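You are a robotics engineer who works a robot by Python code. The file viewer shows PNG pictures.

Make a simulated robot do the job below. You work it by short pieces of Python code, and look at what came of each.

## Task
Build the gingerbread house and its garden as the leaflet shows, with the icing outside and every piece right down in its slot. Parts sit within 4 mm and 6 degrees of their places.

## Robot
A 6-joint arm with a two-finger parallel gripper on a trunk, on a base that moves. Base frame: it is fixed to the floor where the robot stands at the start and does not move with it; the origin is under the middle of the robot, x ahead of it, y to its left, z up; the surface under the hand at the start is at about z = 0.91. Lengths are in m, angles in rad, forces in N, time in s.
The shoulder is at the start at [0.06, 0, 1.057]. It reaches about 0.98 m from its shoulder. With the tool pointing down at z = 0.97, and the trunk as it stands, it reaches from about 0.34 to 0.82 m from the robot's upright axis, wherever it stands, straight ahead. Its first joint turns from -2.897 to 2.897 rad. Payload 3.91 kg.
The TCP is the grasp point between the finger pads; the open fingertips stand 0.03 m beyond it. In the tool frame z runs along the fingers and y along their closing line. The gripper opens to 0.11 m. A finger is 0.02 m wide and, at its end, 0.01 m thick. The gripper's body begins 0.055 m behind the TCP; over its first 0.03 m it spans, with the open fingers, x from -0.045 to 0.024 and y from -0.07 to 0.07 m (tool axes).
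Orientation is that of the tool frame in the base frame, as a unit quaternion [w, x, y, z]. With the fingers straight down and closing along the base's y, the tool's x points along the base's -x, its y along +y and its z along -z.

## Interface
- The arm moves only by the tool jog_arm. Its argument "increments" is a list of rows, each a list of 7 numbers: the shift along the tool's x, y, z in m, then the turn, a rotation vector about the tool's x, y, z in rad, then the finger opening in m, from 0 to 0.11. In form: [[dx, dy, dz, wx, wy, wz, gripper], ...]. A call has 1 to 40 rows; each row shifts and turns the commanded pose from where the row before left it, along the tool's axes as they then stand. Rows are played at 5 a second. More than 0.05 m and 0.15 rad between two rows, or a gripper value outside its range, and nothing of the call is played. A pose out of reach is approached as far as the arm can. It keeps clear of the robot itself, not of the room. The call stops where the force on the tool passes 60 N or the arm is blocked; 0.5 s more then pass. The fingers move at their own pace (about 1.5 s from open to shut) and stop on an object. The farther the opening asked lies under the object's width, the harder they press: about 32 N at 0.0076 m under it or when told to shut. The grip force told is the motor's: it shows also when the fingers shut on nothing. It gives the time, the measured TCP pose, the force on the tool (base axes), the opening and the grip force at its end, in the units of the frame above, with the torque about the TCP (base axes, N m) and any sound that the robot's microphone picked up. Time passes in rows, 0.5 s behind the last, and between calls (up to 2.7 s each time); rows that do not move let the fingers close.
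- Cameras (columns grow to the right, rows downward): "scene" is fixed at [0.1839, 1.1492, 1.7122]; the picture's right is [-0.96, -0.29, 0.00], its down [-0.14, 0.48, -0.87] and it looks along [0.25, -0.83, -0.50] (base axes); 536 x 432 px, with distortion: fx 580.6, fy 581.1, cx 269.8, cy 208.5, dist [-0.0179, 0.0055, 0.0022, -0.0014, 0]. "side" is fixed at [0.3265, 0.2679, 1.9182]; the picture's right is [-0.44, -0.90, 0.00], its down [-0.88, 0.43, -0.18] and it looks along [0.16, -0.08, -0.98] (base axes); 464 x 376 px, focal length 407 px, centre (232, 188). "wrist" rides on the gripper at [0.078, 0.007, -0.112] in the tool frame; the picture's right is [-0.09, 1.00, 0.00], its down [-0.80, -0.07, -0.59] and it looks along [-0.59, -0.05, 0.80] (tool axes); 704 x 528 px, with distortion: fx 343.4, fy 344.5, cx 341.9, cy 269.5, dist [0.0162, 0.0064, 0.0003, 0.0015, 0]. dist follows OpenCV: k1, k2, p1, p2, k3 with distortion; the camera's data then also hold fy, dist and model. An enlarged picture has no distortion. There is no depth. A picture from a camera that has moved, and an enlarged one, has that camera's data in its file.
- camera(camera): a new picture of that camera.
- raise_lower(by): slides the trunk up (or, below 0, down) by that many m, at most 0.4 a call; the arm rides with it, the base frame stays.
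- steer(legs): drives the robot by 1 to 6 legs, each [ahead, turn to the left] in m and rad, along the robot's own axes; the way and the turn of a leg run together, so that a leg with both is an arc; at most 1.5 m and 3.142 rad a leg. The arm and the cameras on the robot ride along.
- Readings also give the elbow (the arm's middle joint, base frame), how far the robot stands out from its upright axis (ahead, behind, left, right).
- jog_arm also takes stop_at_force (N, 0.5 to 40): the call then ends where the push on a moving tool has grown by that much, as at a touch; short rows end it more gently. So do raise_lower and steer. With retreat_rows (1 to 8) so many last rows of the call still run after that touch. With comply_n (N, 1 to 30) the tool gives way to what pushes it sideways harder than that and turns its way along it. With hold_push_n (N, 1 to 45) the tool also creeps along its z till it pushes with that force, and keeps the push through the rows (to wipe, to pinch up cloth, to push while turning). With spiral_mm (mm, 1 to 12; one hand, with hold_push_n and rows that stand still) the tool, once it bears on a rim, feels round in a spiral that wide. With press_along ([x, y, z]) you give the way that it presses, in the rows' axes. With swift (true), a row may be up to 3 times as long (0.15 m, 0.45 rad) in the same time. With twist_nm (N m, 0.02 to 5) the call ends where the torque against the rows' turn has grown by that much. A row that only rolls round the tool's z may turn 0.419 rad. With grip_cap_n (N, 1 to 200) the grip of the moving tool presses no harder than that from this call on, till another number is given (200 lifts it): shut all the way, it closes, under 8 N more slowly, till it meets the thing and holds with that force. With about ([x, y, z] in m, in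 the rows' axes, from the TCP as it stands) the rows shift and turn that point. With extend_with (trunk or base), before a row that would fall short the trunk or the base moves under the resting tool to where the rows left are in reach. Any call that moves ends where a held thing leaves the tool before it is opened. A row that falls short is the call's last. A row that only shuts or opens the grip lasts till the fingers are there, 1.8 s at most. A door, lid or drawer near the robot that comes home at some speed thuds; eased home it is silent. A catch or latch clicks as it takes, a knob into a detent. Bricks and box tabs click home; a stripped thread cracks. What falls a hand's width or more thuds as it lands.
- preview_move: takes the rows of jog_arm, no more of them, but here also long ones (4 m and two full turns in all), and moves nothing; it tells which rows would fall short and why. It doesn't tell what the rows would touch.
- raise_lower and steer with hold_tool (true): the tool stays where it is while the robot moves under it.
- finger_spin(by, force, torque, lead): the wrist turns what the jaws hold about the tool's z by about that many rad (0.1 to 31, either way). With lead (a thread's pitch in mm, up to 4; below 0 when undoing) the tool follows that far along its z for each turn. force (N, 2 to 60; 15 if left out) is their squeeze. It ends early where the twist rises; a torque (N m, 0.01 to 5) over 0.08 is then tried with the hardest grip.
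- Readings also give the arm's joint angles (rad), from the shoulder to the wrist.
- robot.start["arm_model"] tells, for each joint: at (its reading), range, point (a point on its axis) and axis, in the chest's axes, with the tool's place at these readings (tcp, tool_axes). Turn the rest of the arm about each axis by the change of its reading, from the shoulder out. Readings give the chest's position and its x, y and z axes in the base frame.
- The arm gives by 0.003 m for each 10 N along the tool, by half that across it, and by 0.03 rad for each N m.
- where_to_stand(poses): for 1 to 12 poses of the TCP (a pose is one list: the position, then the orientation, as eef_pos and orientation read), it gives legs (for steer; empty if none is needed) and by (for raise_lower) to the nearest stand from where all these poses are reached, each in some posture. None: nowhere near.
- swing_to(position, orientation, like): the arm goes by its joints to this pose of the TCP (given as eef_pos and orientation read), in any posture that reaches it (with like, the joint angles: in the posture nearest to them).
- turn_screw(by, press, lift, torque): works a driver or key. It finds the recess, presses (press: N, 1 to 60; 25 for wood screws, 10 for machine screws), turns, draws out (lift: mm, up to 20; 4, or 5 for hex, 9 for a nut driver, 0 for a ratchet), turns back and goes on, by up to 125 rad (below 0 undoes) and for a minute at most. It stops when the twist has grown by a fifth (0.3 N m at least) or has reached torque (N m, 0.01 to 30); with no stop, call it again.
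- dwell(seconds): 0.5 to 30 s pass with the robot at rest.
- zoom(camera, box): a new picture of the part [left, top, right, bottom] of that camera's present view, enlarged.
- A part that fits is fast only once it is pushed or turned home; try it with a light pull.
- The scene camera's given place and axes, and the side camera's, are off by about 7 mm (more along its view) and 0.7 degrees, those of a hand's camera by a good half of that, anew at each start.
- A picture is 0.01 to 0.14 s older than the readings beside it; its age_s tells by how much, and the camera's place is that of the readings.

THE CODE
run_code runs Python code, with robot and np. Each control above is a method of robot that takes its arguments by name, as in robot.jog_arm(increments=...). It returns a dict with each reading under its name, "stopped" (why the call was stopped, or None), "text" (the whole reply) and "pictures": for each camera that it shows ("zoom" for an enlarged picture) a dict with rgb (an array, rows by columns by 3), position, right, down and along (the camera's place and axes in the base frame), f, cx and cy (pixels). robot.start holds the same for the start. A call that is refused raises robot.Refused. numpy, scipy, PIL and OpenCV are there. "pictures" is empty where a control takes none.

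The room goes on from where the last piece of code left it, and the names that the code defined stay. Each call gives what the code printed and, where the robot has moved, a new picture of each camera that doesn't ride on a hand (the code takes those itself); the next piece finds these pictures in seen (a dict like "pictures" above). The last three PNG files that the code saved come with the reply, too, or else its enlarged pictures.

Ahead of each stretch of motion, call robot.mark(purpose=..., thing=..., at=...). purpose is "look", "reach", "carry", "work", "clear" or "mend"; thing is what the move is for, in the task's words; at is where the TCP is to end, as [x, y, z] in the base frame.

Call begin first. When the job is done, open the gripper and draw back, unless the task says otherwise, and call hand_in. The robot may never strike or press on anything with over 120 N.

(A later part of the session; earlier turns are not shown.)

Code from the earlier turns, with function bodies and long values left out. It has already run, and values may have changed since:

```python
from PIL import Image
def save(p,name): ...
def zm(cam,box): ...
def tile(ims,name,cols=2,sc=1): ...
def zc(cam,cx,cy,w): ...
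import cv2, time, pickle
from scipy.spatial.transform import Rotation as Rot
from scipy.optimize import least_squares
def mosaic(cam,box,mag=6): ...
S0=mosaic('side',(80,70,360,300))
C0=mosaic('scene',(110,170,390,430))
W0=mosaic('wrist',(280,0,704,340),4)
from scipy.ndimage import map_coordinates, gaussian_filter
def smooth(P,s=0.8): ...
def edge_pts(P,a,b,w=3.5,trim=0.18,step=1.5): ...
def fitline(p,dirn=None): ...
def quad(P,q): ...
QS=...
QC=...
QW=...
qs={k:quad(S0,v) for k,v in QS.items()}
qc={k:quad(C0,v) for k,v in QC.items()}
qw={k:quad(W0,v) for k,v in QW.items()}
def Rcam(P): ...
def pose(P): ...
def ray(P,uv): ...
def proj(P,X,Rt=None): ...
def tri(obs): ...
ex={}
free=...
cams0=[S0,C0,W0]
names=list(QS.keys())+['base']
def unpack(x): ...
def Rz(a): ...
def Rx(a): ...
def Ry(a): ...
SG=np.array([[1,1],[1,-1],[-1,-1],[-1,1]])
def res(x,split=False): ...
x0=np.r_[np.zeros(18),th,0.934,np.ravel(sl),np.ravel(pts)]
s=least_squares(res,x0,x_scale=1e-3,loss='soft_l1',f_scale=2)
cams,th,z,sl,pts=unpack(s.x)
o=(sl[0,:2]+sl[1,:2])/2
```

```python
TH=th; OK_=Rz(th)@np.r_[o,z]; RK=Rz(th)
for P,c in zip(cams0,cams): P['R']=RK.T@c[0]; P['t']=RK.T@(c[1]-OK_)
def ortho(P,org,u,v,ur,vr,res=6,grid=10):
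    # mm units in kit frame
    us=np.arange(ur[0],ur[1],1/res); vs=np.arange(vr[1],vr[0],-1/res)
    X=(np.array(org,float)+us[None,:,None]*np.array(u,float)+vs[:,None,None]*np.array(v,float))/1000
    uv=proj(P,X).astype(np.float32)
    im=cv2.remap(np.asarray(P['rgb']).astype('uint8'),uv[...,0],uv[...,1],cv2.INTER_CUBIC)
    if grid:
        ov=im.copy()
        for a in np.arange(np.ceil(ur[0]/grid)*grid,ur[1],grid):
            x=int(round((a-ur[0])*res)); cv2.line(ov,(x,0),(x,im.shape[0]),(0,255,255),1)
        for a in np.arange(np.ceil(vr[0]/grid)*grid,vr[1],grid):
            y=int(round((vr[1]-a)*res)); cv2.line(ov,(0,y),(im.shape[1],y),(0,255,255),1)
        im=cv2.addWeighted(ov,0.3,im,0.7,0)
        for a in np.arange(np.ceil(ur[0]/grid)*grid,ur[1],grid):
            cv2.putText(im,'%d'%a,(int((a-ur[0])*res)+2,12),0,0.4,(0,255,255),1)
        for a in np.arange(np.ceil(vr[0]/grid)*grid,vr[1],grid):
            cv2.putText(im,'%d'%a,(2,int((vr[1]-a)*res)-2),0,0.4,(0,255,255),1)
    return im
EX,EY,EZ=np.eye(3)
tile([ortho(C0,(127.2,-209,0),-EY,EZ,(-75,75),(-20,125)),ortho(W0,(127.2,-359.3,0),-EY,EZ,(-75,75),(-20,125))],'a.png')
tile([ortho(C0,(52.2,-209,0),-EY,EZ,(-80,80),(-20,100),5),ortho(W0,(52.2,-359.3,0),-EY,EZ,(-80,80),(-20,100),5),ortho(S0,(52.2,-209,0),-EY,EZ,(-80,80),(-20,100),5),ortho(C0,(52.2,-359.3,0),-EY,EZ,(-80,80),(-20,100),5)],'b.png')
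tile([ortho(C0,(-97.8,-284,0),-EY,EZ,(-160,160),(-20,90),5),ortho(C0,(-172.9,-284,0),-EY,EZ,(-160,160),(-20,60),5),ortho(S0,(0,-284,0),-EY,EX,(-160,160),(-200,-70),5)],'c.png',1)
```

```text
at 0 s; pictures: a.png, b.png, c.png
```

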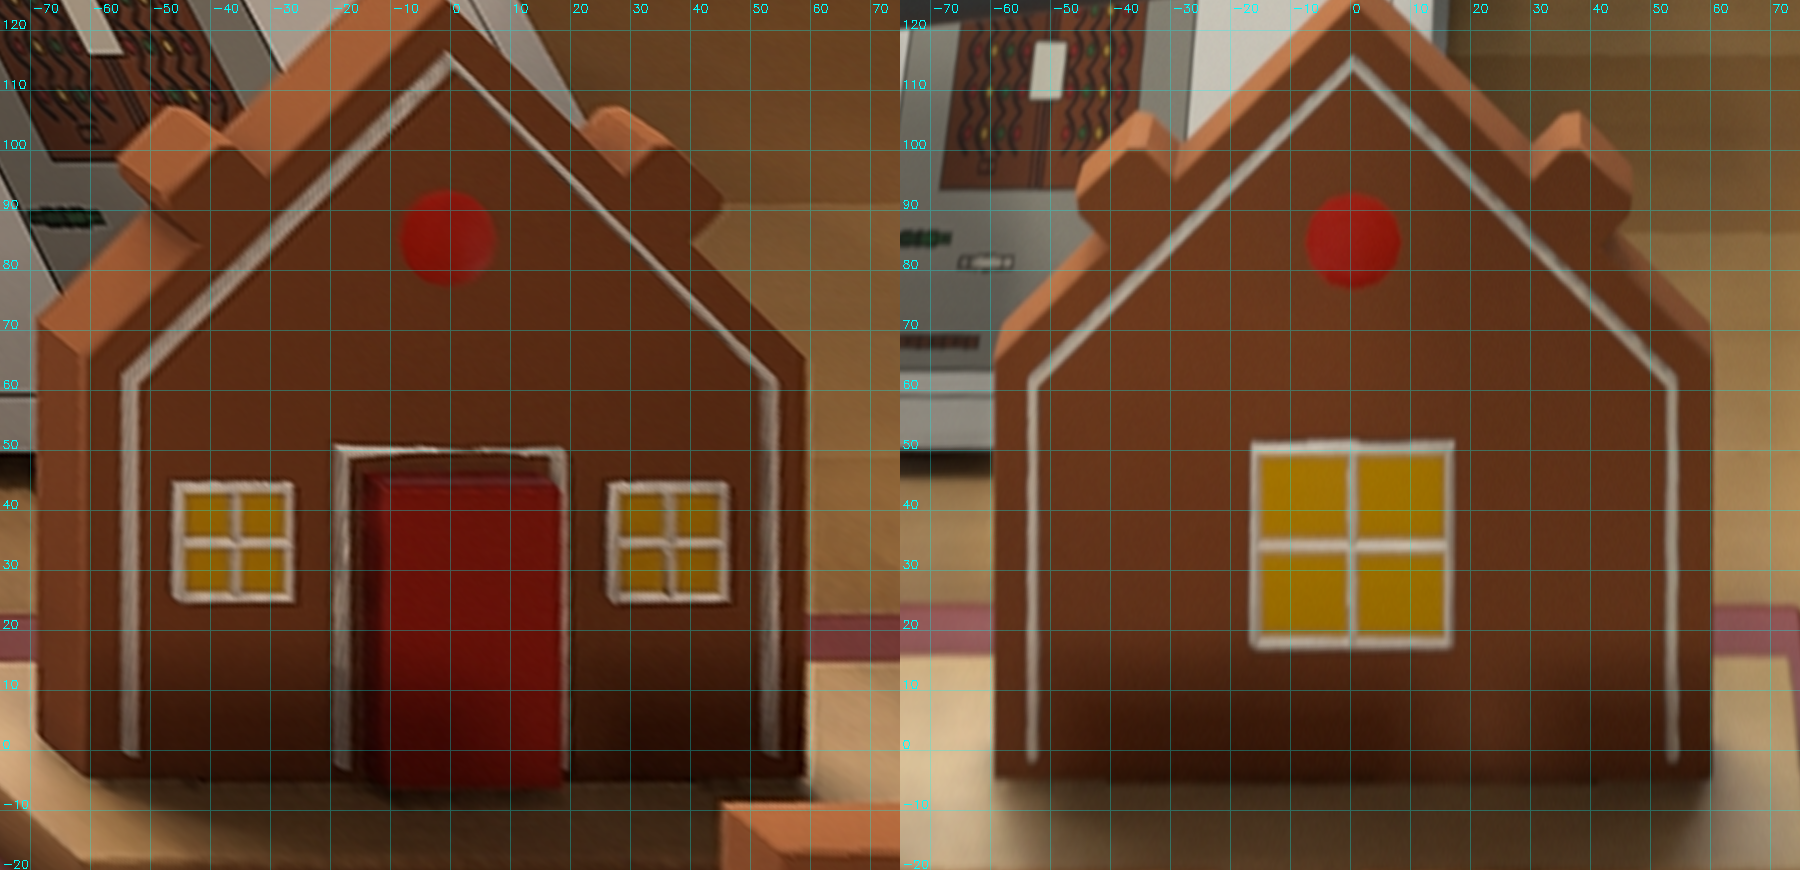

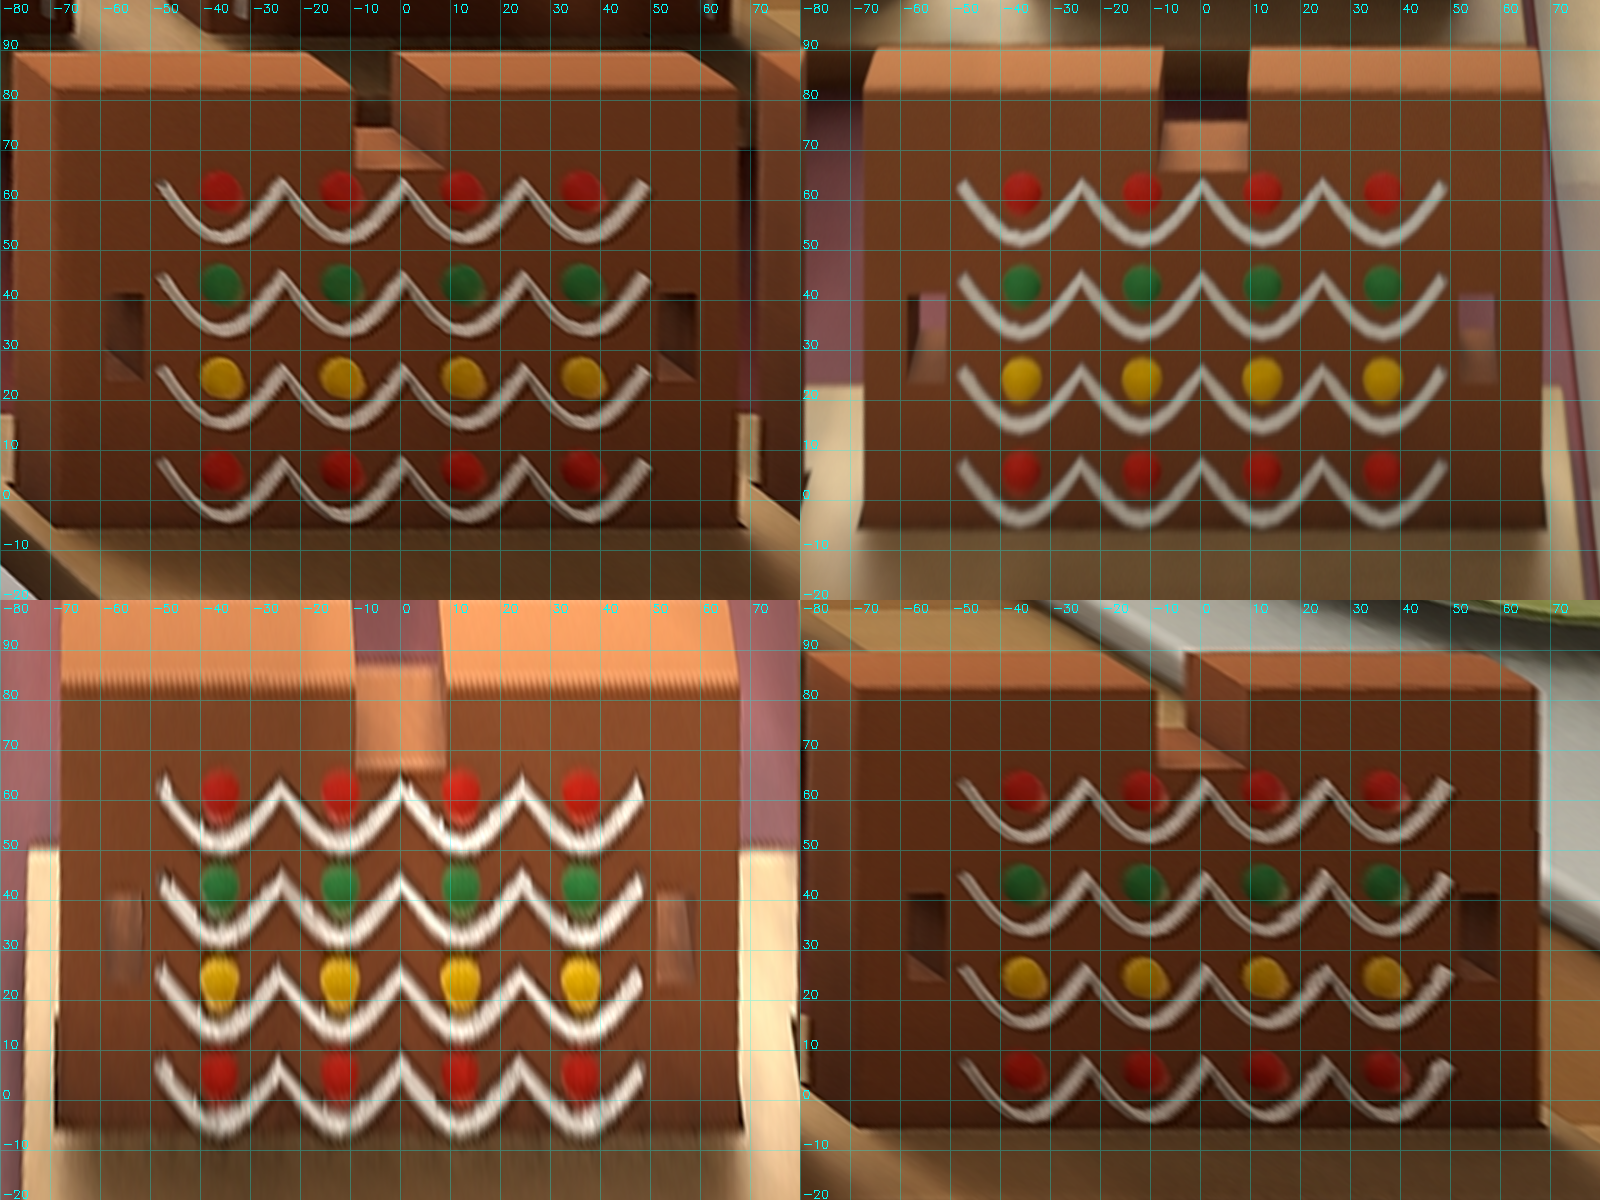

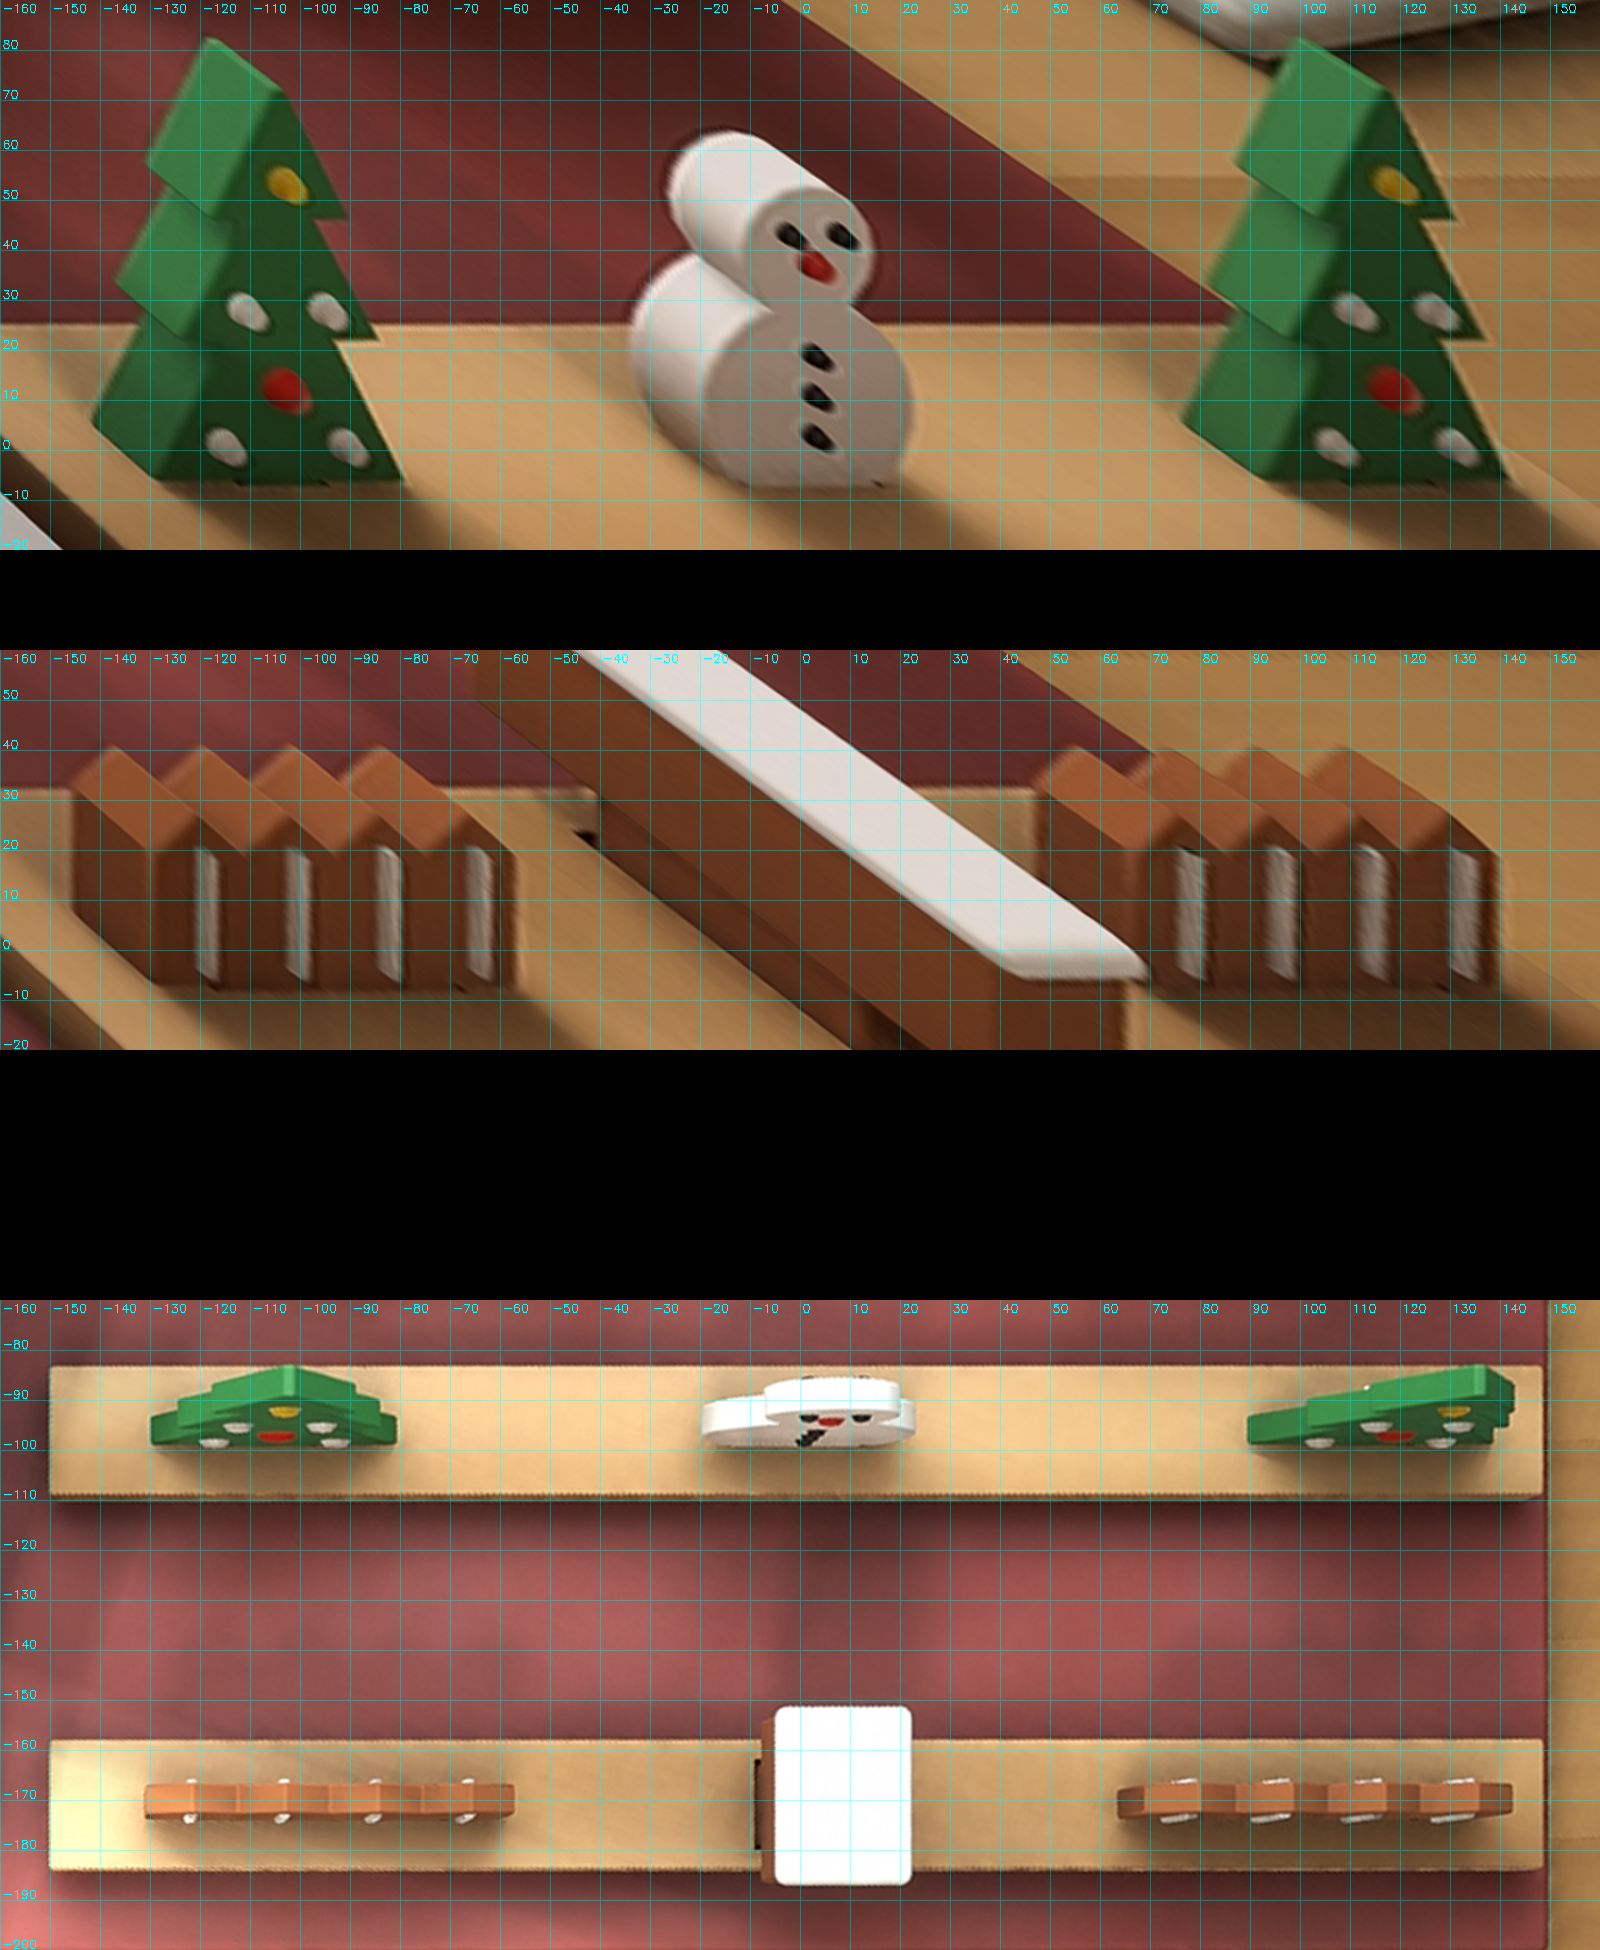

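```python
SC=1.0042
for P in cams0: P['t']=P['t']/SC
def sym(h): # half outline (y>=0) from bottom to top
    h=[tuple(p) for p in h]; return np.array(h+[(-y,z) for y,z in h[::-1] if y>1e-9],float)
def rect(cy,cz,w,h): return np.array([(cy+w/2,cz-h/2),(cy+w/2,cz+h/2),(cy-w/2,cz+h/2),(cy-w/2,cz-h/2)],float)
class Prism:
    def __init__(s,poly,t,holes=(),R=np.eye(3),p=(0,0,0),noedge=False,toponly=False,smoothside=False):
        s.poly=np.array(poly,float); s.t=t; s.holes=[np.array(h,float) for h in holes]; s.R=np.array(R,float); s.p=np.array(p,float); s._m=None; s.toponly=toponly; s.smoothside=smoothside
    def ledges(s):
        E=[]
        for L in [s.poly]+s.holes:
            for i in range(len(L)):
                a,b=L[i],L[(i+1)%len(L)]
                for x in ((s.t/2,) if s.toponly else (-s.t/2,s.t/2)): E.append([[x,*a],[x,*b]])
                if not (s.toponly or s.smoothside): E.append([[-s.t/2,*a],[s.t/2,*a]])
        return np.array(E)
    def edges(s): return s.ledges()@s.R.T+s.p
    def mask(s):
        if s._m is None:
            s.lo=s.poly.min(0)-1; s.hi=s.poly.max(0)+1; sh=((s.hi-s.lo)*8).astype(int)+2
            m=np.zeros((sh[1],sh[0]),'uint8'); cv2.fillPoly(m,[np.round((s.poly-s.lo)*8).astype(np.int32)],1)
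            for h in s.holes: cv2.fillPoly(m,[np.round((h-s.lo)*8).astype(np.int32)],0)
            s._m=cv2.erode(m,np.ones((3,3),'uint8'))
        return s._m
    def blocks(s,X,C):
        m=s.mask(); a=(X-s.p)@s.R; c=(C-s.p)@s.R; d=c-a; L=np.linalg.norm(d,axis=1); d=d/L[:,None]; d[np.abs(d)<1e-9]=1e-9
        lo=np.r_[-s.t/2+0.01,s.lo]; hi=np.r_[s.t/2-0.01,s.hi]
        t1=(lo-a)/d; t2=(hi-a)/d; ta=np.maximum(np.minimum(t1,t2).max(1),0.05); tb=np.minimum(np.maximum(t1,t2).min(1),L)
        ok=tb>ta; out=np.zeros(len(X),bool)
        if ok.any():
            ts=ta[ok,None]+(tb-ta)[ok,None]*np.linspace(0,1,60)**1.5
            Q=a[ok,None,1:]+ts[...,None]*d[ok,None,1:]
            ij=np.round((Q-s.lo)*8).astype(int); out[ok]=m[np.clip(ij[...,1],0,m.shape[0]-1),np.clip(ij[...,0],0,m.shape[1]-1)].any(1)
        return out
D=dict(t=5.5,gw=60,gh=70,ga=130,l0=41.8,l1=57.8,lh=9,lc=2,lv=6,ww=50.8,wh=68,rw=67.4,rl=98,nw=9,nd=16,hy=55,hw=7.5,hs=49.8,hl=18,tab=12,tc=1.5,
       t0=24.5,t1=28.5,t2=11,t3=19.5,t4=52.5,t5=6.5,t6=13.5,t7=78,t8=1.2,fw=36,fh=26,fp=33.5,sb=20.5,sbz=14.5,sh=13,shz=45.5)
def tabp(w,D): return [(w-D['tc'],-D['tab']),(w,-D['tab']+D.get('tv',3)),(w,0)]
def gable(D):
    A=np.array([0,D['ga']]); e=np.array([D['gw'],D['gh']]); u=(e-A)/np.linalg.norm(e-A); n=np.array([-u[1],u[0]])
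    f=lambda s,h: A+s*u+h*n
    return Prism(sym(tabp(40,D)+[(D['gw'],0),e,f(D['l1'],0),f(D['l1'],D['lv']),f(D['l1']-D['lc'],D['lh']),f(D['l0']+D['lc'],D['lh']),f(D['l0'],D['lv']),f(D['l0'],0),A]),D['t'])
def wall(D): return Prism(sym(tabp(30,D)+[(D['ww'],0),(D['ww'],D['wh'])]),D['t'])
def roof(D): return Prism(sym([(D['rw'],-D['rl']),(D['rw'],0),(D['nw'],0),(D['nw'],-D['nd'])]),D['t'],[rect(s*D['hy'],-D['hs'],D['hw'],D['hl']) for s in (1,-1)])
def tree(D): return Prism(sym(tabp(8,D)+[(D['t0'],0),(D['t2'],D['t1']),(D['t3'],D['t1']),(D['t5'],D['t4']),(D['t6'],D['t4']),(D['t8'],D['t7'])]),D['t'])
def fence(D): w=D['fw']; return Prism(sym(tabp(24,D)+[(w,0),(w,D['fh']),(w*.75,D['fp']),(w*.5,D['fh']),(w*.25,D['fp']),(0,D['fh'])]),D['t'])
def snow(D):
    a0=-np.arcsin(D['sbz']/D['sb']); d=D['shz']-D['sbz']; zi=(d*d+D['sb']**2-D['sh']**2)/(2*d); a1=np.arcsin(zi/D['sb']); b0=np.arcsin((zi-d)/D['sh'])
    h=[(D['sb']*np.cos(a),D['sbz']+D['sb']*np.sin(a)) for a in np.linspace(a0,a1,11)]+[(D['sh']*np.cos(a),D['shz']+D['sh']*np.sin(a)) for a in np.linspace(b0,np.pi/2,10)[1:]]
    return Prism(sym(tabp(13,D)+h),D['t'],smoothside=True)
SL={k:np.r_[(v[:2]-o)*1000,v[2:]*1000]/SC for k,v in zip(names,sl)}
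RB=np.array([[0,1,0],[0,0,1],[1,0,0.]]) # local x->K z, local y->K x, local z->K y
def basep(SL): return Prism(rect(*SL['base']),18,[rect(*v) for k,v in SL.items() if k!='base'],R=RB,p=(0,0,-9),toponly=True)
MK=dict(GB=gable,GF=gable,R1=roof,R2=roof,W1=wall,W2=wall,T1=tree,T2=tree,SN=snow,F1=fence,F2=fence)
P0=dict(GB=(129.6,-358,-4.6),GF=(129.6,-208.2,-4.6),R1=(54.8,-208.2,82),R2=(54.8,-358,82),W1=(-19.9,-208.3,-4.6),W2=(-19.9,-358.1,-4.6),T1=(-94.8,-178.2,-4.6),T2=(-94.8,-396,-4.6),SN=(-94.8,-283,-4.6),F1=(-169.6,-188.4,-4.6),F2=(-169.6,-382,-4.6))
def mk(k,D,p,R=np.eye(3)):
    q=MK[k](D); q.p=np.array(p,float); q.R=R; return q
def samples(P,sol,occ,step=1.5,endgap=1.0):
    E=sol.edges(); idx=[];ts=[]
    for i,(a,b) in enumerate(E):
        L=np.linalg.norm(b-a)
        if L<1.5: continue
        n=max(1,int((L-2*endgap)/step)); t=(endgap+(np.arange(n)+.5)/n*(L-2*endgap))/L; idx+=[i]*n; ts+=list(t)
    idx=np.array(idx);ts=np.array(ts); X=E[idx,0]+(E[idx,1]-E[idx,0])*ts[:,None]
    R,t=pose(P); uv=proj(P,X/1000); H,W=P['rgb'].shape[:2]
    ok=(uv[:,0]>8)&(uv[:,0]<W-8)&(uv[:,1]>8)&(uv[:,1]<H-8)&(((X/1000-t)@R)[:,2]>0.03)
    for q in occ:
        if ok.any(): ok[ok]&=~q.blocks(X[ok],t*1000)
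    idx,ts,X,uv=idx[ok],ts[ok],X[ok],uv[ok]
    dv=E[idx,1]-E[idx,0]; dv/=np.linalg.norm(dv,axis=1)[:,None]
    d=proj(P,(X+0.1*dv)/1000)-uv; d/=np.linalg.norm(d,axis=1)[:,None]+1e-12
    return idx,ts,uv,np.c_[-d[:,1],d[:,0]]
def search(P,uv,n,w,gmin=3.0):
    if len(uv)==0: return uv,np.zeros(0,bool)
    im=smooth(P); ss=np.arange(-w-2,w+2.01,0.25)
    d=np.c_[n[:,1],-n[:,0]]; v=0
    for o_ in (-1.5,0,1.5):
        XY=(uv[:,None]+ss[None,:,None]*n[:,None]+o_*d[:,None]).astype(np.float32)
        v=v+cv2.remap(im,XY[...,0],XY[...,1],cv2.INTER_CUBIC)/3
    g=np.linalg.norm(np.gradient(gaussian_filter(v,(0,2,0)),axis=1),axis=-1)*4
    pk=np.zeros_like(g,bool); pk[:,1:-1]=(g[:,1:-1]>g[:,:-2])&(g[:,1:-1]>=g[:,2:]); pk&=np.abs(ss)<=w
    sc=np.where(pk,np.sqrt(g)*np.exp(-0.5*(ss/(0.8*w))**2),0); k=np.clip(sc.argmax(1),1,len(ss)-2); i=np.arange(len(uv))
    a,b,c=g[i,k-1],g[i,k],g[i,k+1]; off=np.clip(0.5*(a-c)/np.minimum(a-2*b+c,-1e-9),-1,1)
    return uv+(ss[k]+off*.25)[:,None]*n,(sc.max(1)>0)&(b>gmin)&(v.max(2).min(1)>1.0)
def draw(P,sols,occ,box=None,sc=1):
    im=np.asarray(P['rgb']).astype('uint8')
    l,t=0,0
    if box is not None:
        l,t,r_,b=[int(max(v,0)) for v in box]; im=im[t:b,l:r_]
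    im=cv2.resize(im,None,fx=sc,fy=sc,interpolation=cv2.INTER_CUBIC) if sc!=1 else im.copy()
    for s_ in sols:
        _,_,uv,_=samples(P,s_,occ,1.2,0.2)
        for u in np.round((uv-[l,t]+.5)*sc-.5).astype(int):
            if 0<=u[0]<im.shape[1] and 0<=u[1]<im.shape[0]: im[u[1],u[0]]=(0,255,255)
    return im
dk=[k for k in D if k not in('tab','tc','rl')]; pk_=list(P0); slk=list(SL)
def build(x):
    i=0; cams=[]
    for P in cams0: cams.append((Rot.from_rotvec(x[i:i+3]/1000).as_matrix()@P['R'],P['t']+x[i+3:i+6]/1000)); i+=6
    D2=dict(D)
    for k in dk: D2[k]=D[k]+x[i]; i+=1
    P2={}
    for k in pk_: P2[k]=np.array(P0[k])+x[i:i+3]; i+=3
    S2={}
    for k in slk: S2[k]=SL[k]+x[i:i+4]; i+=4
    so={k:mk(k,D2,P2[k]) for k in pk_}; so['base']=basep(S2)
    return cams,D2,P2,S2,so
nx=18+len(dk)+3*len(pk_)+4*len(slk)
for it,w in enumerate([4,3,2,1.5]):
    cams,_,_,_,so=build(np.zeros(nx)); M=[]
    for ci,P in enumerate(cams0):
        for k,s_ in so.items():
            idx,ts,uv,n=samples(P,s_,list(so.values())); m,ok=search(P,uv,n,w)
            if ci==2:
                fm=np.zeros(P['rgb'].shape[:2],'uint8'); cv2.fillPoly(fm,[np.array([(745,765),(850,760),(950,880),(1040,895),(1330,1230),(1480,1360),(0,1360),(0,1330),(910,1275),(725,945)])],1)
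                ok&=fm[uv[:,1].astype(int),uv[:,0].astype(int)]==0
            if ci==0: ok&=~((uv[:,0]>1340)&(uv[:,1]>420)&(uv[:,1]<590))
            M.append((ci,k,idx[ok],ts[ok],m[ok],n[ok]))
    def rs(x):
        cams,D2,P2,S2,so=build(x); E={k:s_.edges() for k,s_ in so.items()}; r=[]
        for ci,k,idx,ts,m,n in M:
            X=E[k][idx,0]*(1-ts[:,None])+E[k][idx,1]*ts[:,None]
            r.append(((proj(cams0[ci],X/1000,cams[ci])-m)*n).sum(1))
        g=[(S2['B'][0]-55)*100,(S2['F'][0]+55)*100,(S2['L'][1]+S2['R'][1])*100,(S2['TL'][1]-S2['TR'][1]-172)*100,(S2['FL'][0]+S2['FR'][0]+300)*100]
        return np.r_[np.concatenate(r),g,x*0.1]
    s=least_squares(rs,np.zeros(nx),loss='soft_l1',f_scale=0.4,max_nfev=8)
    cams,D,P0,SL,so=build(s.x)
    for P,c in zip(cams0,cams): P['R'],P['t']=c
    print(it,len(s.fun),np.median(np.abs(s.fun)))
print({k:round(float(v),2) for k,v in D.items()})
for k in P0: print(k,P0[k])
for k in SL: print(k,SL[k])
Image.fromarray(draw(C0,so.values(),so.values(),(400,100,1600,1000),1.5)).save('a.png')
Image.fromarray(draw(W0,so.values(),so.values())).save('b.png')
```

```text
0 11811 0.24449431638152244
1 11767 0.22974035259347067
2 11616 0.22076970831334042
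3 11481 0.2140805112882495
{'t': 5.63, 'gw': 59.72, 'gh': 69.83, 'ga': 129.54, 'l0': 41.97, 'l1': 57.58, 'lh': 9.47, 'lc': 1.61, 'lv': 7.14, 'ww': 50.76, 'wh': 69.07, 'rw': 67.65, 'rl': 98.0, 'nw': 8.93, 'nd': 15.86, 'hy': 54.99, 'hw': 7.74, 'hs': 49.48, 'hl': 17.46, 'tab': 12.0, 'tc': 1.5, 't0': 24.74, 't1': 28.32, 't2': 10.84, 't3': 19.68, 't4': 52.48, 't5': 6.74, 't6': 13.66, 't7': 77.91, 't8': 1.05, 'fw': 35.94, 'fh': 25.28, 'fp': 33.52, 'sb': 20.8, 'sbz': 14.54, 'sh': 12.91, 'shz': 45.45}
GB [ 129.7883 -357.9364   -5.1478]
GF [ 129.8045 -207.9361   -5.1359]
R1 [  54.8371 -207.969    82.1028]
R2 [  54.9083 -357.9209   81.9802]
W1 [ -20.0425 -207.9003   -5.3706]
W2 [ -19.9694 -357.9692   -5.4476]
T1 [ -94.9244 -178.2252   -5.3757]
T2 [ -95.0615 -397.5999   -4.8827]
SN [ -94.8981 -283.1861   -4.7516]
F1 [-169.9576 -188.1491   -4.867 ]
F2 [-169.9303 -382.9255   -4.6239]
B [55.0001  0.0483  5.9668 80.627 ]
F [-55.001    0.0035   6.0478  80.6278]
L [-0.0435 56.9921 60.6966  6.0691]
R [ -0.0322 -56.9924  60.6433   6.0227]
TL [-95.0205  85.992    6.149   16.6989]
SN [-108.0048   31.9127    6.1385   26.7321]
TR [-94.9549 -86.0079   6.036   16.6215]
FL [-150.0229   65.9113    6.1403   48.7637]
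FR [-149.9765  -66.027     6.0802   48.5439]
base [-40.0962  -0.014  249.5043 230.0031]
at 0 s; pictures: a.png, b.png
```

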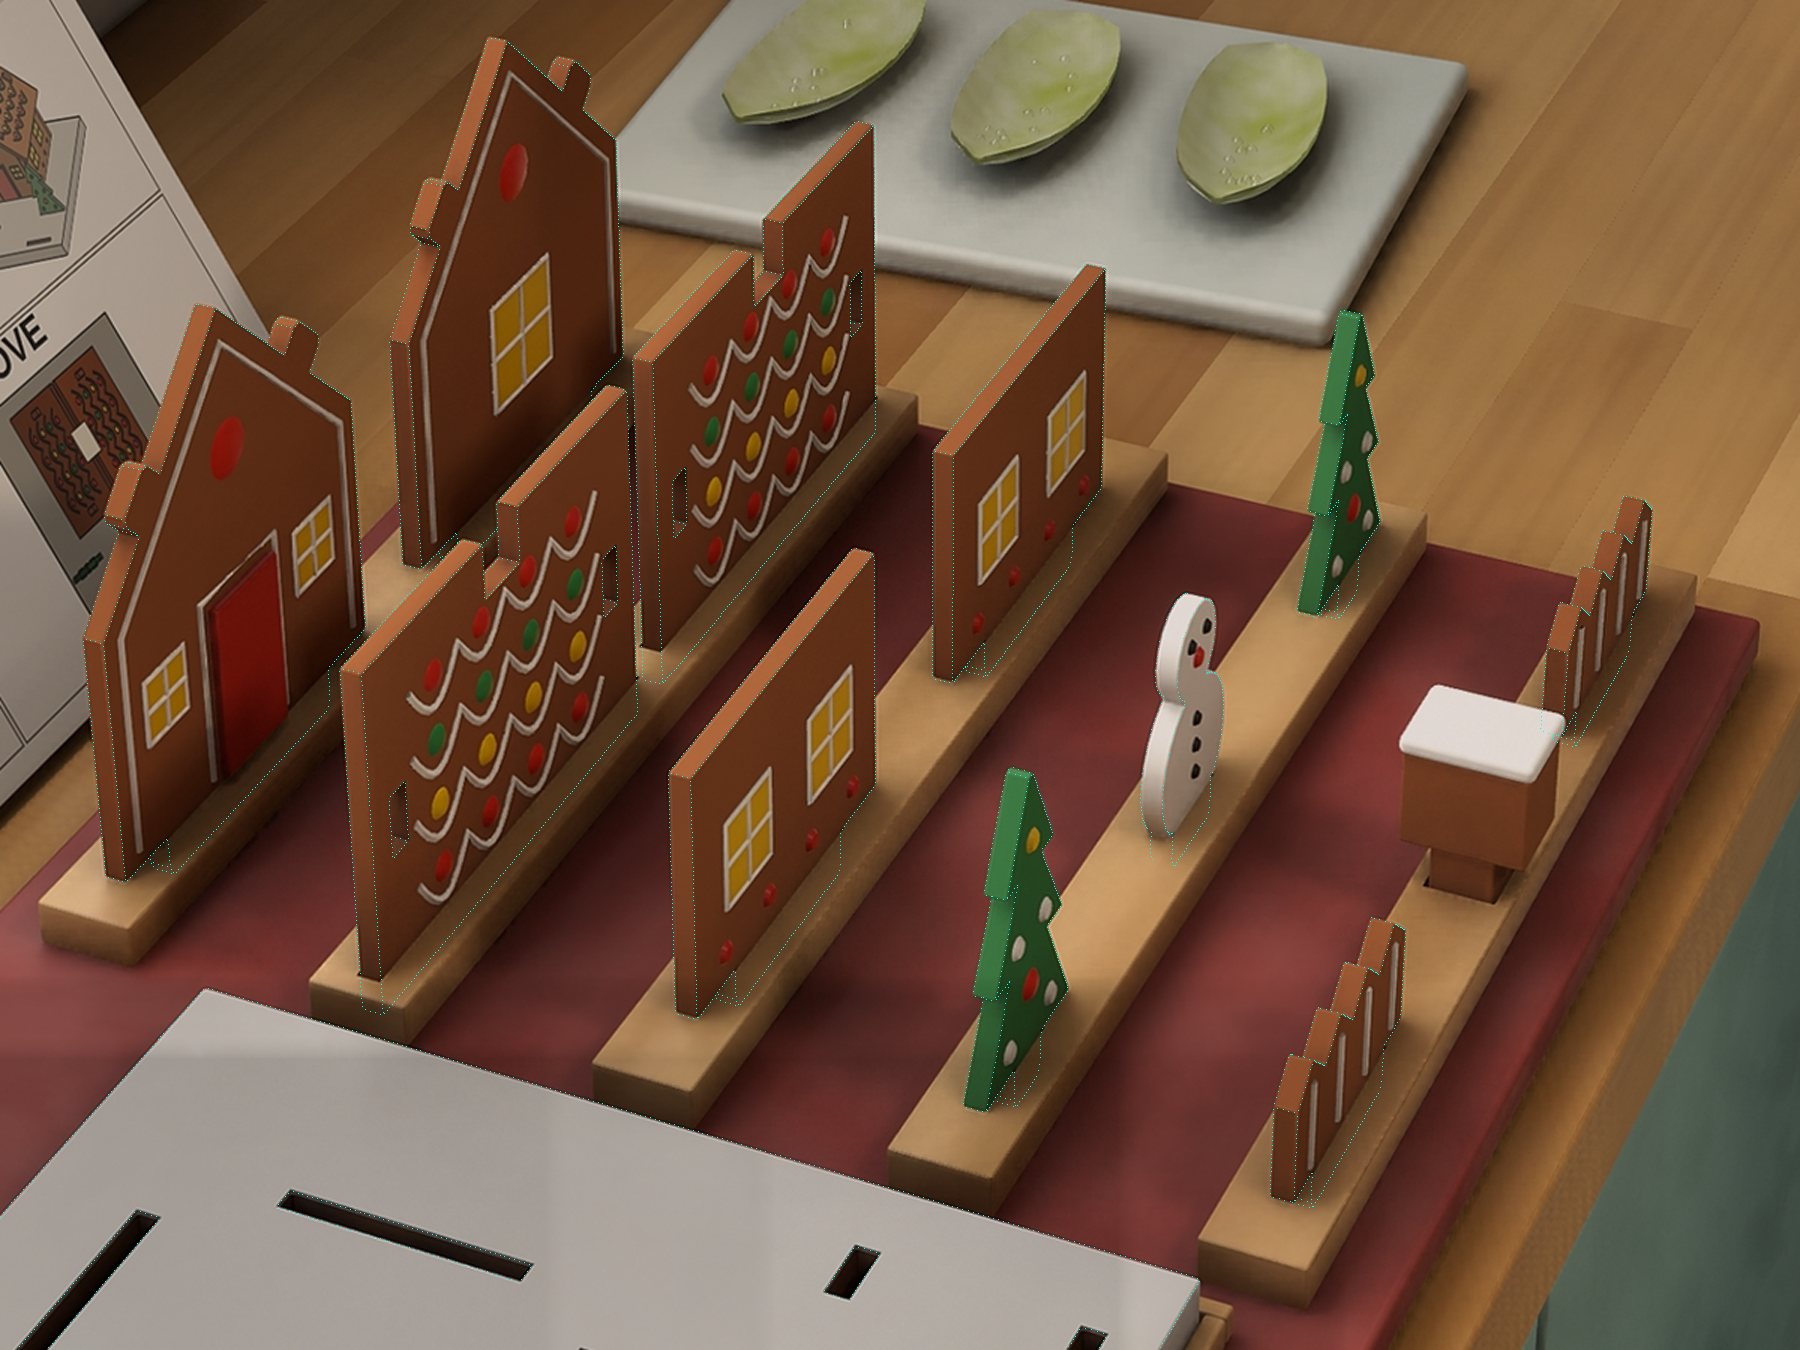

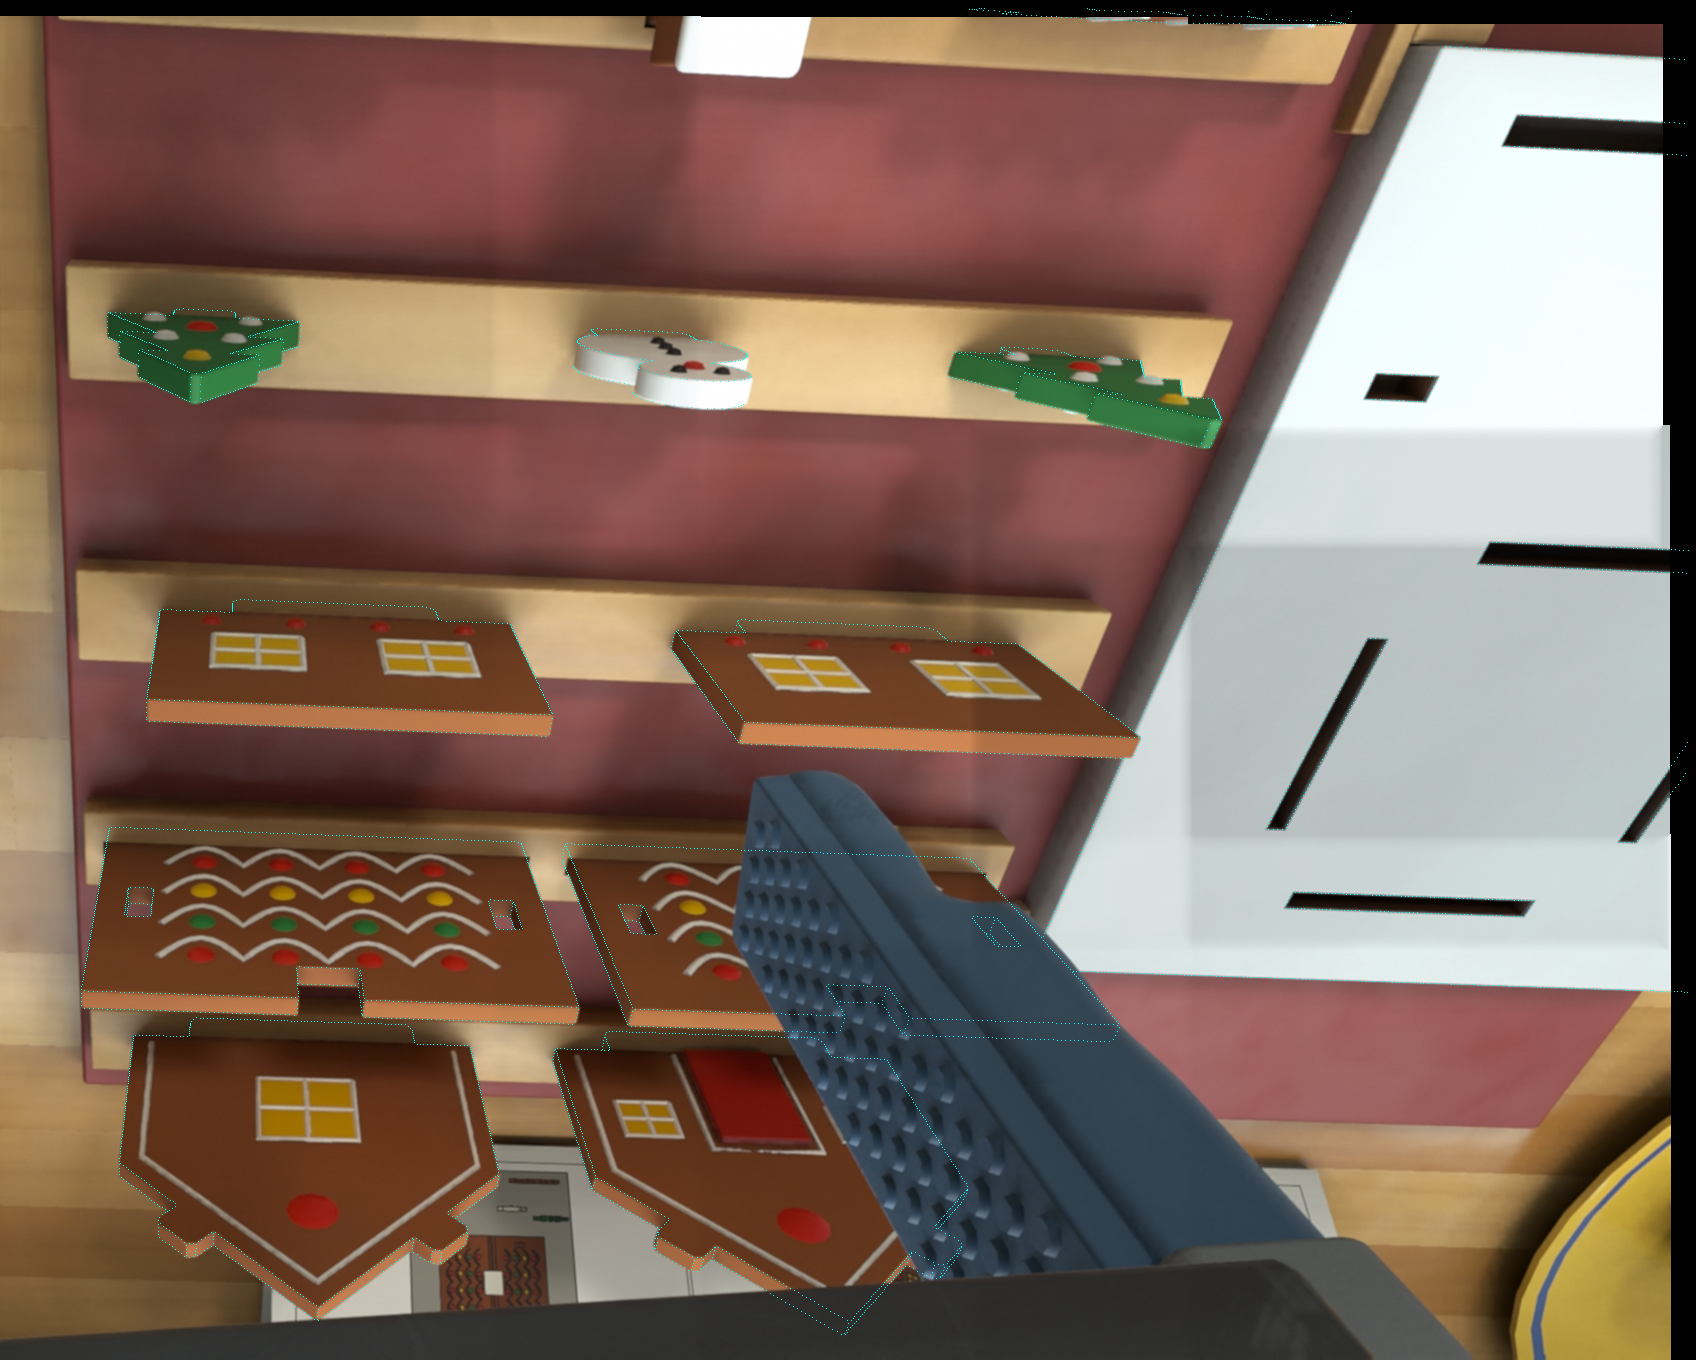

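```python
AM=robot.start['arm_model']; Q0=np.array(AM['at']); RNG=np.array(AM['range']); JI=[0,1,3,4,5,6]
CH=np.array([0,0,1.0566])
def fk(q,full=False):
    R=np.eye(3); p=np.zeros(3); pts=[]
    for i in JI:
        a=np.array(AM['axis'][i]); a/=np.linalg.norm(a); c=np.array(AM['point'][i]); Ri=Rot.from_rotvec(a*(q[i]-Q0[i])).as_matrix()
        pts.append(R@c+p+CH); p=p+R@(c-Ri@c); R=R@Ri
    out=(R@np.array(AM['tcp'])+p+CH, R@np.array(AM['tool_axes']).T)
    return out+(np.array(pts),) if full else out
def rv(R): return Rot.from_matrix(R).as_rotvec()
def ik(p,R,q0,bound=False):
    def f(x):
        q=np.zeros(7); q[JI]=x; a,b=fk(q); return np.r_[a-p,0.2*rv(b@R.T)]
    s=least_squares(f,np.array(q0)[JI]); q=np.zeros(7); q[JI]=s.x
    return q,np.linalg.norm(s.fun),min((q-RNG[:,0])[JI].min(),(RNG[:,1]-q)[JI].min())
RD=np.diag([-1.,1,-1])
def K2B(p,R): return RK@(np.array(p)/1000)+OK_,RK@R
def B2K(p,R): return RK.T@(np.array(p)-OK_)*1000,RK.T@R
rad=np.radians
def down(psi): return Rz(rad(psi))@RD
def chk(name,p,R,q0=Q0):
    q,e,m=ik(*K2B(p,R),q0); print(name,np.round(q,2),'err %.4f margin %.2f'%(e,m)); return q
chk('GBpick',(130,-358,120),down(-90));chk('GBplace',(55,0,125),down(90));chk('GBhi',(55,0,220),down(90))
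chk('Wl',(0,57,75),down(0));chk('F2',(-170,-383,36),down(90));chk('F2hi',(-170,-383,120),down(90));chk('FL',(-150,66,41),down(90))
# roof frames: local x = -icing normal, z = up the slope
RR=Rx(rad(-45))@Rz(rad(90)); RL=Rx(rad(45))@Rz(rad(-90))
print(RR@[-1,0,0],RR@[0,0,1],RL@[-1,0,0],RL@[0,0,1])
for al in (0,20,30,40):
  for psi in (90,-90):
    Rg=Rx(rad(-al))@down(psi); tip=np.array([0,15,-22]); pg=tip-30*Rg[:,2]
    q=chk('R1pick %d %d'%(al,psi),np.array([55,-208,82])+pg,Rg)
    chk('   R1place',np.array([0,0,130])+RR@(pg-[2.7,0,0]),RR@Rg,q)
for psi in (90,-90):
  for q0 in (Q0,[0.5,.8,0,1.7,-1,-1.5,0],[0.5,.8,0,1.7,1,-1.5,0]):
    Rg=Rx(rad(85))@down(psi); tip=np.array([0,-59.5,-35]); pg=tip-30*Rg[:,2]
    q=chk('R2pick %d x=%s'%(psi,Rg[:,0]),np.array([55,-358,82])+pg,Rg,q0)
    chk('   R2place',np.array([0,0,130])+RL@(pg-[2.7,0,0]),RL@Rg,q)
WF0=mosaic('wrist',(0,170,704,528),3); save(WF0,'a.png')
GC0=mosaic('scene',(285,40,385,170)); GS0=mosaic('side',(295,95,410,190)); tile([GC0,GS0],'b.png',2,1.5)
```

```text
GBpick [-0.02  0.49  0.    1.5  -0.    1.14  1.72] err 0.0000 margin 0.86
GBplace [-0.61  0.74  0.    1.07 -0.    1.33 -0.84] err 0.0000 margin 0.67
GBhi [-0.61  0.73  0.    0.82 -0.    1.59 -0.84] err 0.0000 margin 0.42
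Wl [-0.72  0.77  0.    1.14 -0.    1.23  0.85] err 0.0000 margin 0.78
F2 [-0.1  -0.04  0.    2.53 -0.    0.66 -1.34] err 0.0000 margin 0.04
F2hi [-0.1  -0.21  0.    2.4  -0.    0.95 -1.34] err 0.0000 margin 0.16
FL [-0.93  0.6   0.    1.55 -0.    0.99 -0.51] err 0.0000 margin 1.01
[-0.     -0.7071  0.7071] [0.     0.7071 0.7071] [-0.      0.7071  0.7071] [ 0.     -0.7071  0.7071]
R1pick 0 90 [-0.34  0.47  0.    1.62 -0.    1.04 -1.1 ] err 0.0000 margin 0.94
   R1place [-0.82  1.01  0.    0.69 -0.49  2.07 -2.29] err 0.0000 margin -0.07
R1pick 0 -90 [-0.34  0.47  0.    1.62 -0.    1.04  2.04] err 0.0000 margin 0.94
   R1place [-0.82  1.01  0.    0.69 -0.49  2.07  0.85] err 0.0000 margin -0.07
R1pick 20 90 [-0.46  0.58  0.    1.48 -0.3   1.29 -0.86] err 0.0000 margin 0.72
   R1place [-0.91  0.81  0.    1.09 -0.69  1.73 -2.18] err 0.0000 margin 0.28
R1pick 20 -90 [-0.46  0.58  0.    1.48 -0.3   1.29  2.28] err 0.0000 margin 0.72
   R1place [-0.91  0.81  0.    1.09 -0.69  1.73  0.96] err 0.0000 margin 0.28
R1pick 30 90 [-0.51  0.65  0.    1.41 -0.42  1.43 -0.79] err 0.0000 margin 0.58
   R1place [-0.95  0.74  0.    1.26 -0.82  1.59 -2.1 ] err 0.0000 margin 0.42
R1pick 30 -90 [-0.51  0.65  0.    1.41 -0.42  1.43  2.35] err 0.0000 margin 0.58
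   R1place [-0.95  0.74  0.    1.26 -0.82  1.59  1.04] err 0.0000 margin 0.42
R1pick 40 90 [-0.56  0.73  0.    1.34 -0.52  1.56 -0.75] err 0.0000 margin 0.44
   R1place [-0.99  0.68  0.    1.42 -0.96  1.47 -2.  ] err 0.0000 margin 0.53
R1pick 40 -90 [-0.56  0.73  0.    1.34 -0.52  1.56  2.39] err 0.0000 margin 0.44
   R1place [-0.99  0.68  0.    1.42 -0.96  1.47  1.14] err 0.0000 margin 0.53
R2pick 90 x=[-0.     -0.0872 -0.9962] [ 0.52  0.79  0.    1.81  1.19  1.7  -2.64] err 0.0000 margin 0.31
   R2place [-1.13  0.6   0.    2.    4.42  1.33 -2.87] err 0.0000 margin -1.56
R2pick 90 x=[-0.     -0.0872 -0.9962] [ 0.52  0.79  0.    1.81 -1.96 -1.7   0.5 ] err 0.0000 margin 0.31
   R2place [-1.13  0.6   0.    2.    1.28 -1.33  0.27] err 0.0000 margin 0.57
R2pick 90 x=[-0.     -0.0872 -0.9962] [ 0.52  0.79  0.    1.81 -1.96 -1.7   0.5 ] err 0.0000 margin 0.31
   R2place [-1.13  0.6   0.    2.    1.28 -1.33  0.27] err 0.0000 margin 0.57
R2pick -90 x=[-0.      0.0872  0.9962] [0.52 0.79 0.   1.81 1.19 1.7  0.5 ] err 0.0000 margin 0.31
   R2place [-1.13  0.6   0.    2.    4.42  1.33  0.27] err 0.0000 margin -1.56
R2pick -90 x=[-0.      0.0872  0.9962] [ 0.52  0.79  0.    1.81 -1.96 -1.7  -2.64] err 0.0000 margin 0.31
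   R2place [-1.13  0.6   0.    2.    1.28 -1.33 -2.87] err 0.0000 margin 0.13
R2pick -90 x=[-0.      0.0872  0.9962] [ 0.52  0.79  0.    1.81  1.19 -4.59  0.5 ] err 0.0000 margin -2.58
   R2place [-1.13  0.6   0.    2.    4.42 -4.95  0.27] err 0.0000 margin -2.95
at 0 s; pictures: none, as the robot has not moved
```

```python
import os
print(os.getcwd(),os.listdir('.'),'WF0' in globals(),'GS0' in globals())
save(WF0,'g1.png'); tile([GC0,GS0],'g2.png',2,1.4)
```

```text
/workdir/runs/start0 ['now.json', '.link', '.new', 'a.png', '.mark', 'c.png', '.shown', 'printed.txt', 'pics', 'b.png'] True True
at 0 s; pictures: g2.png
```

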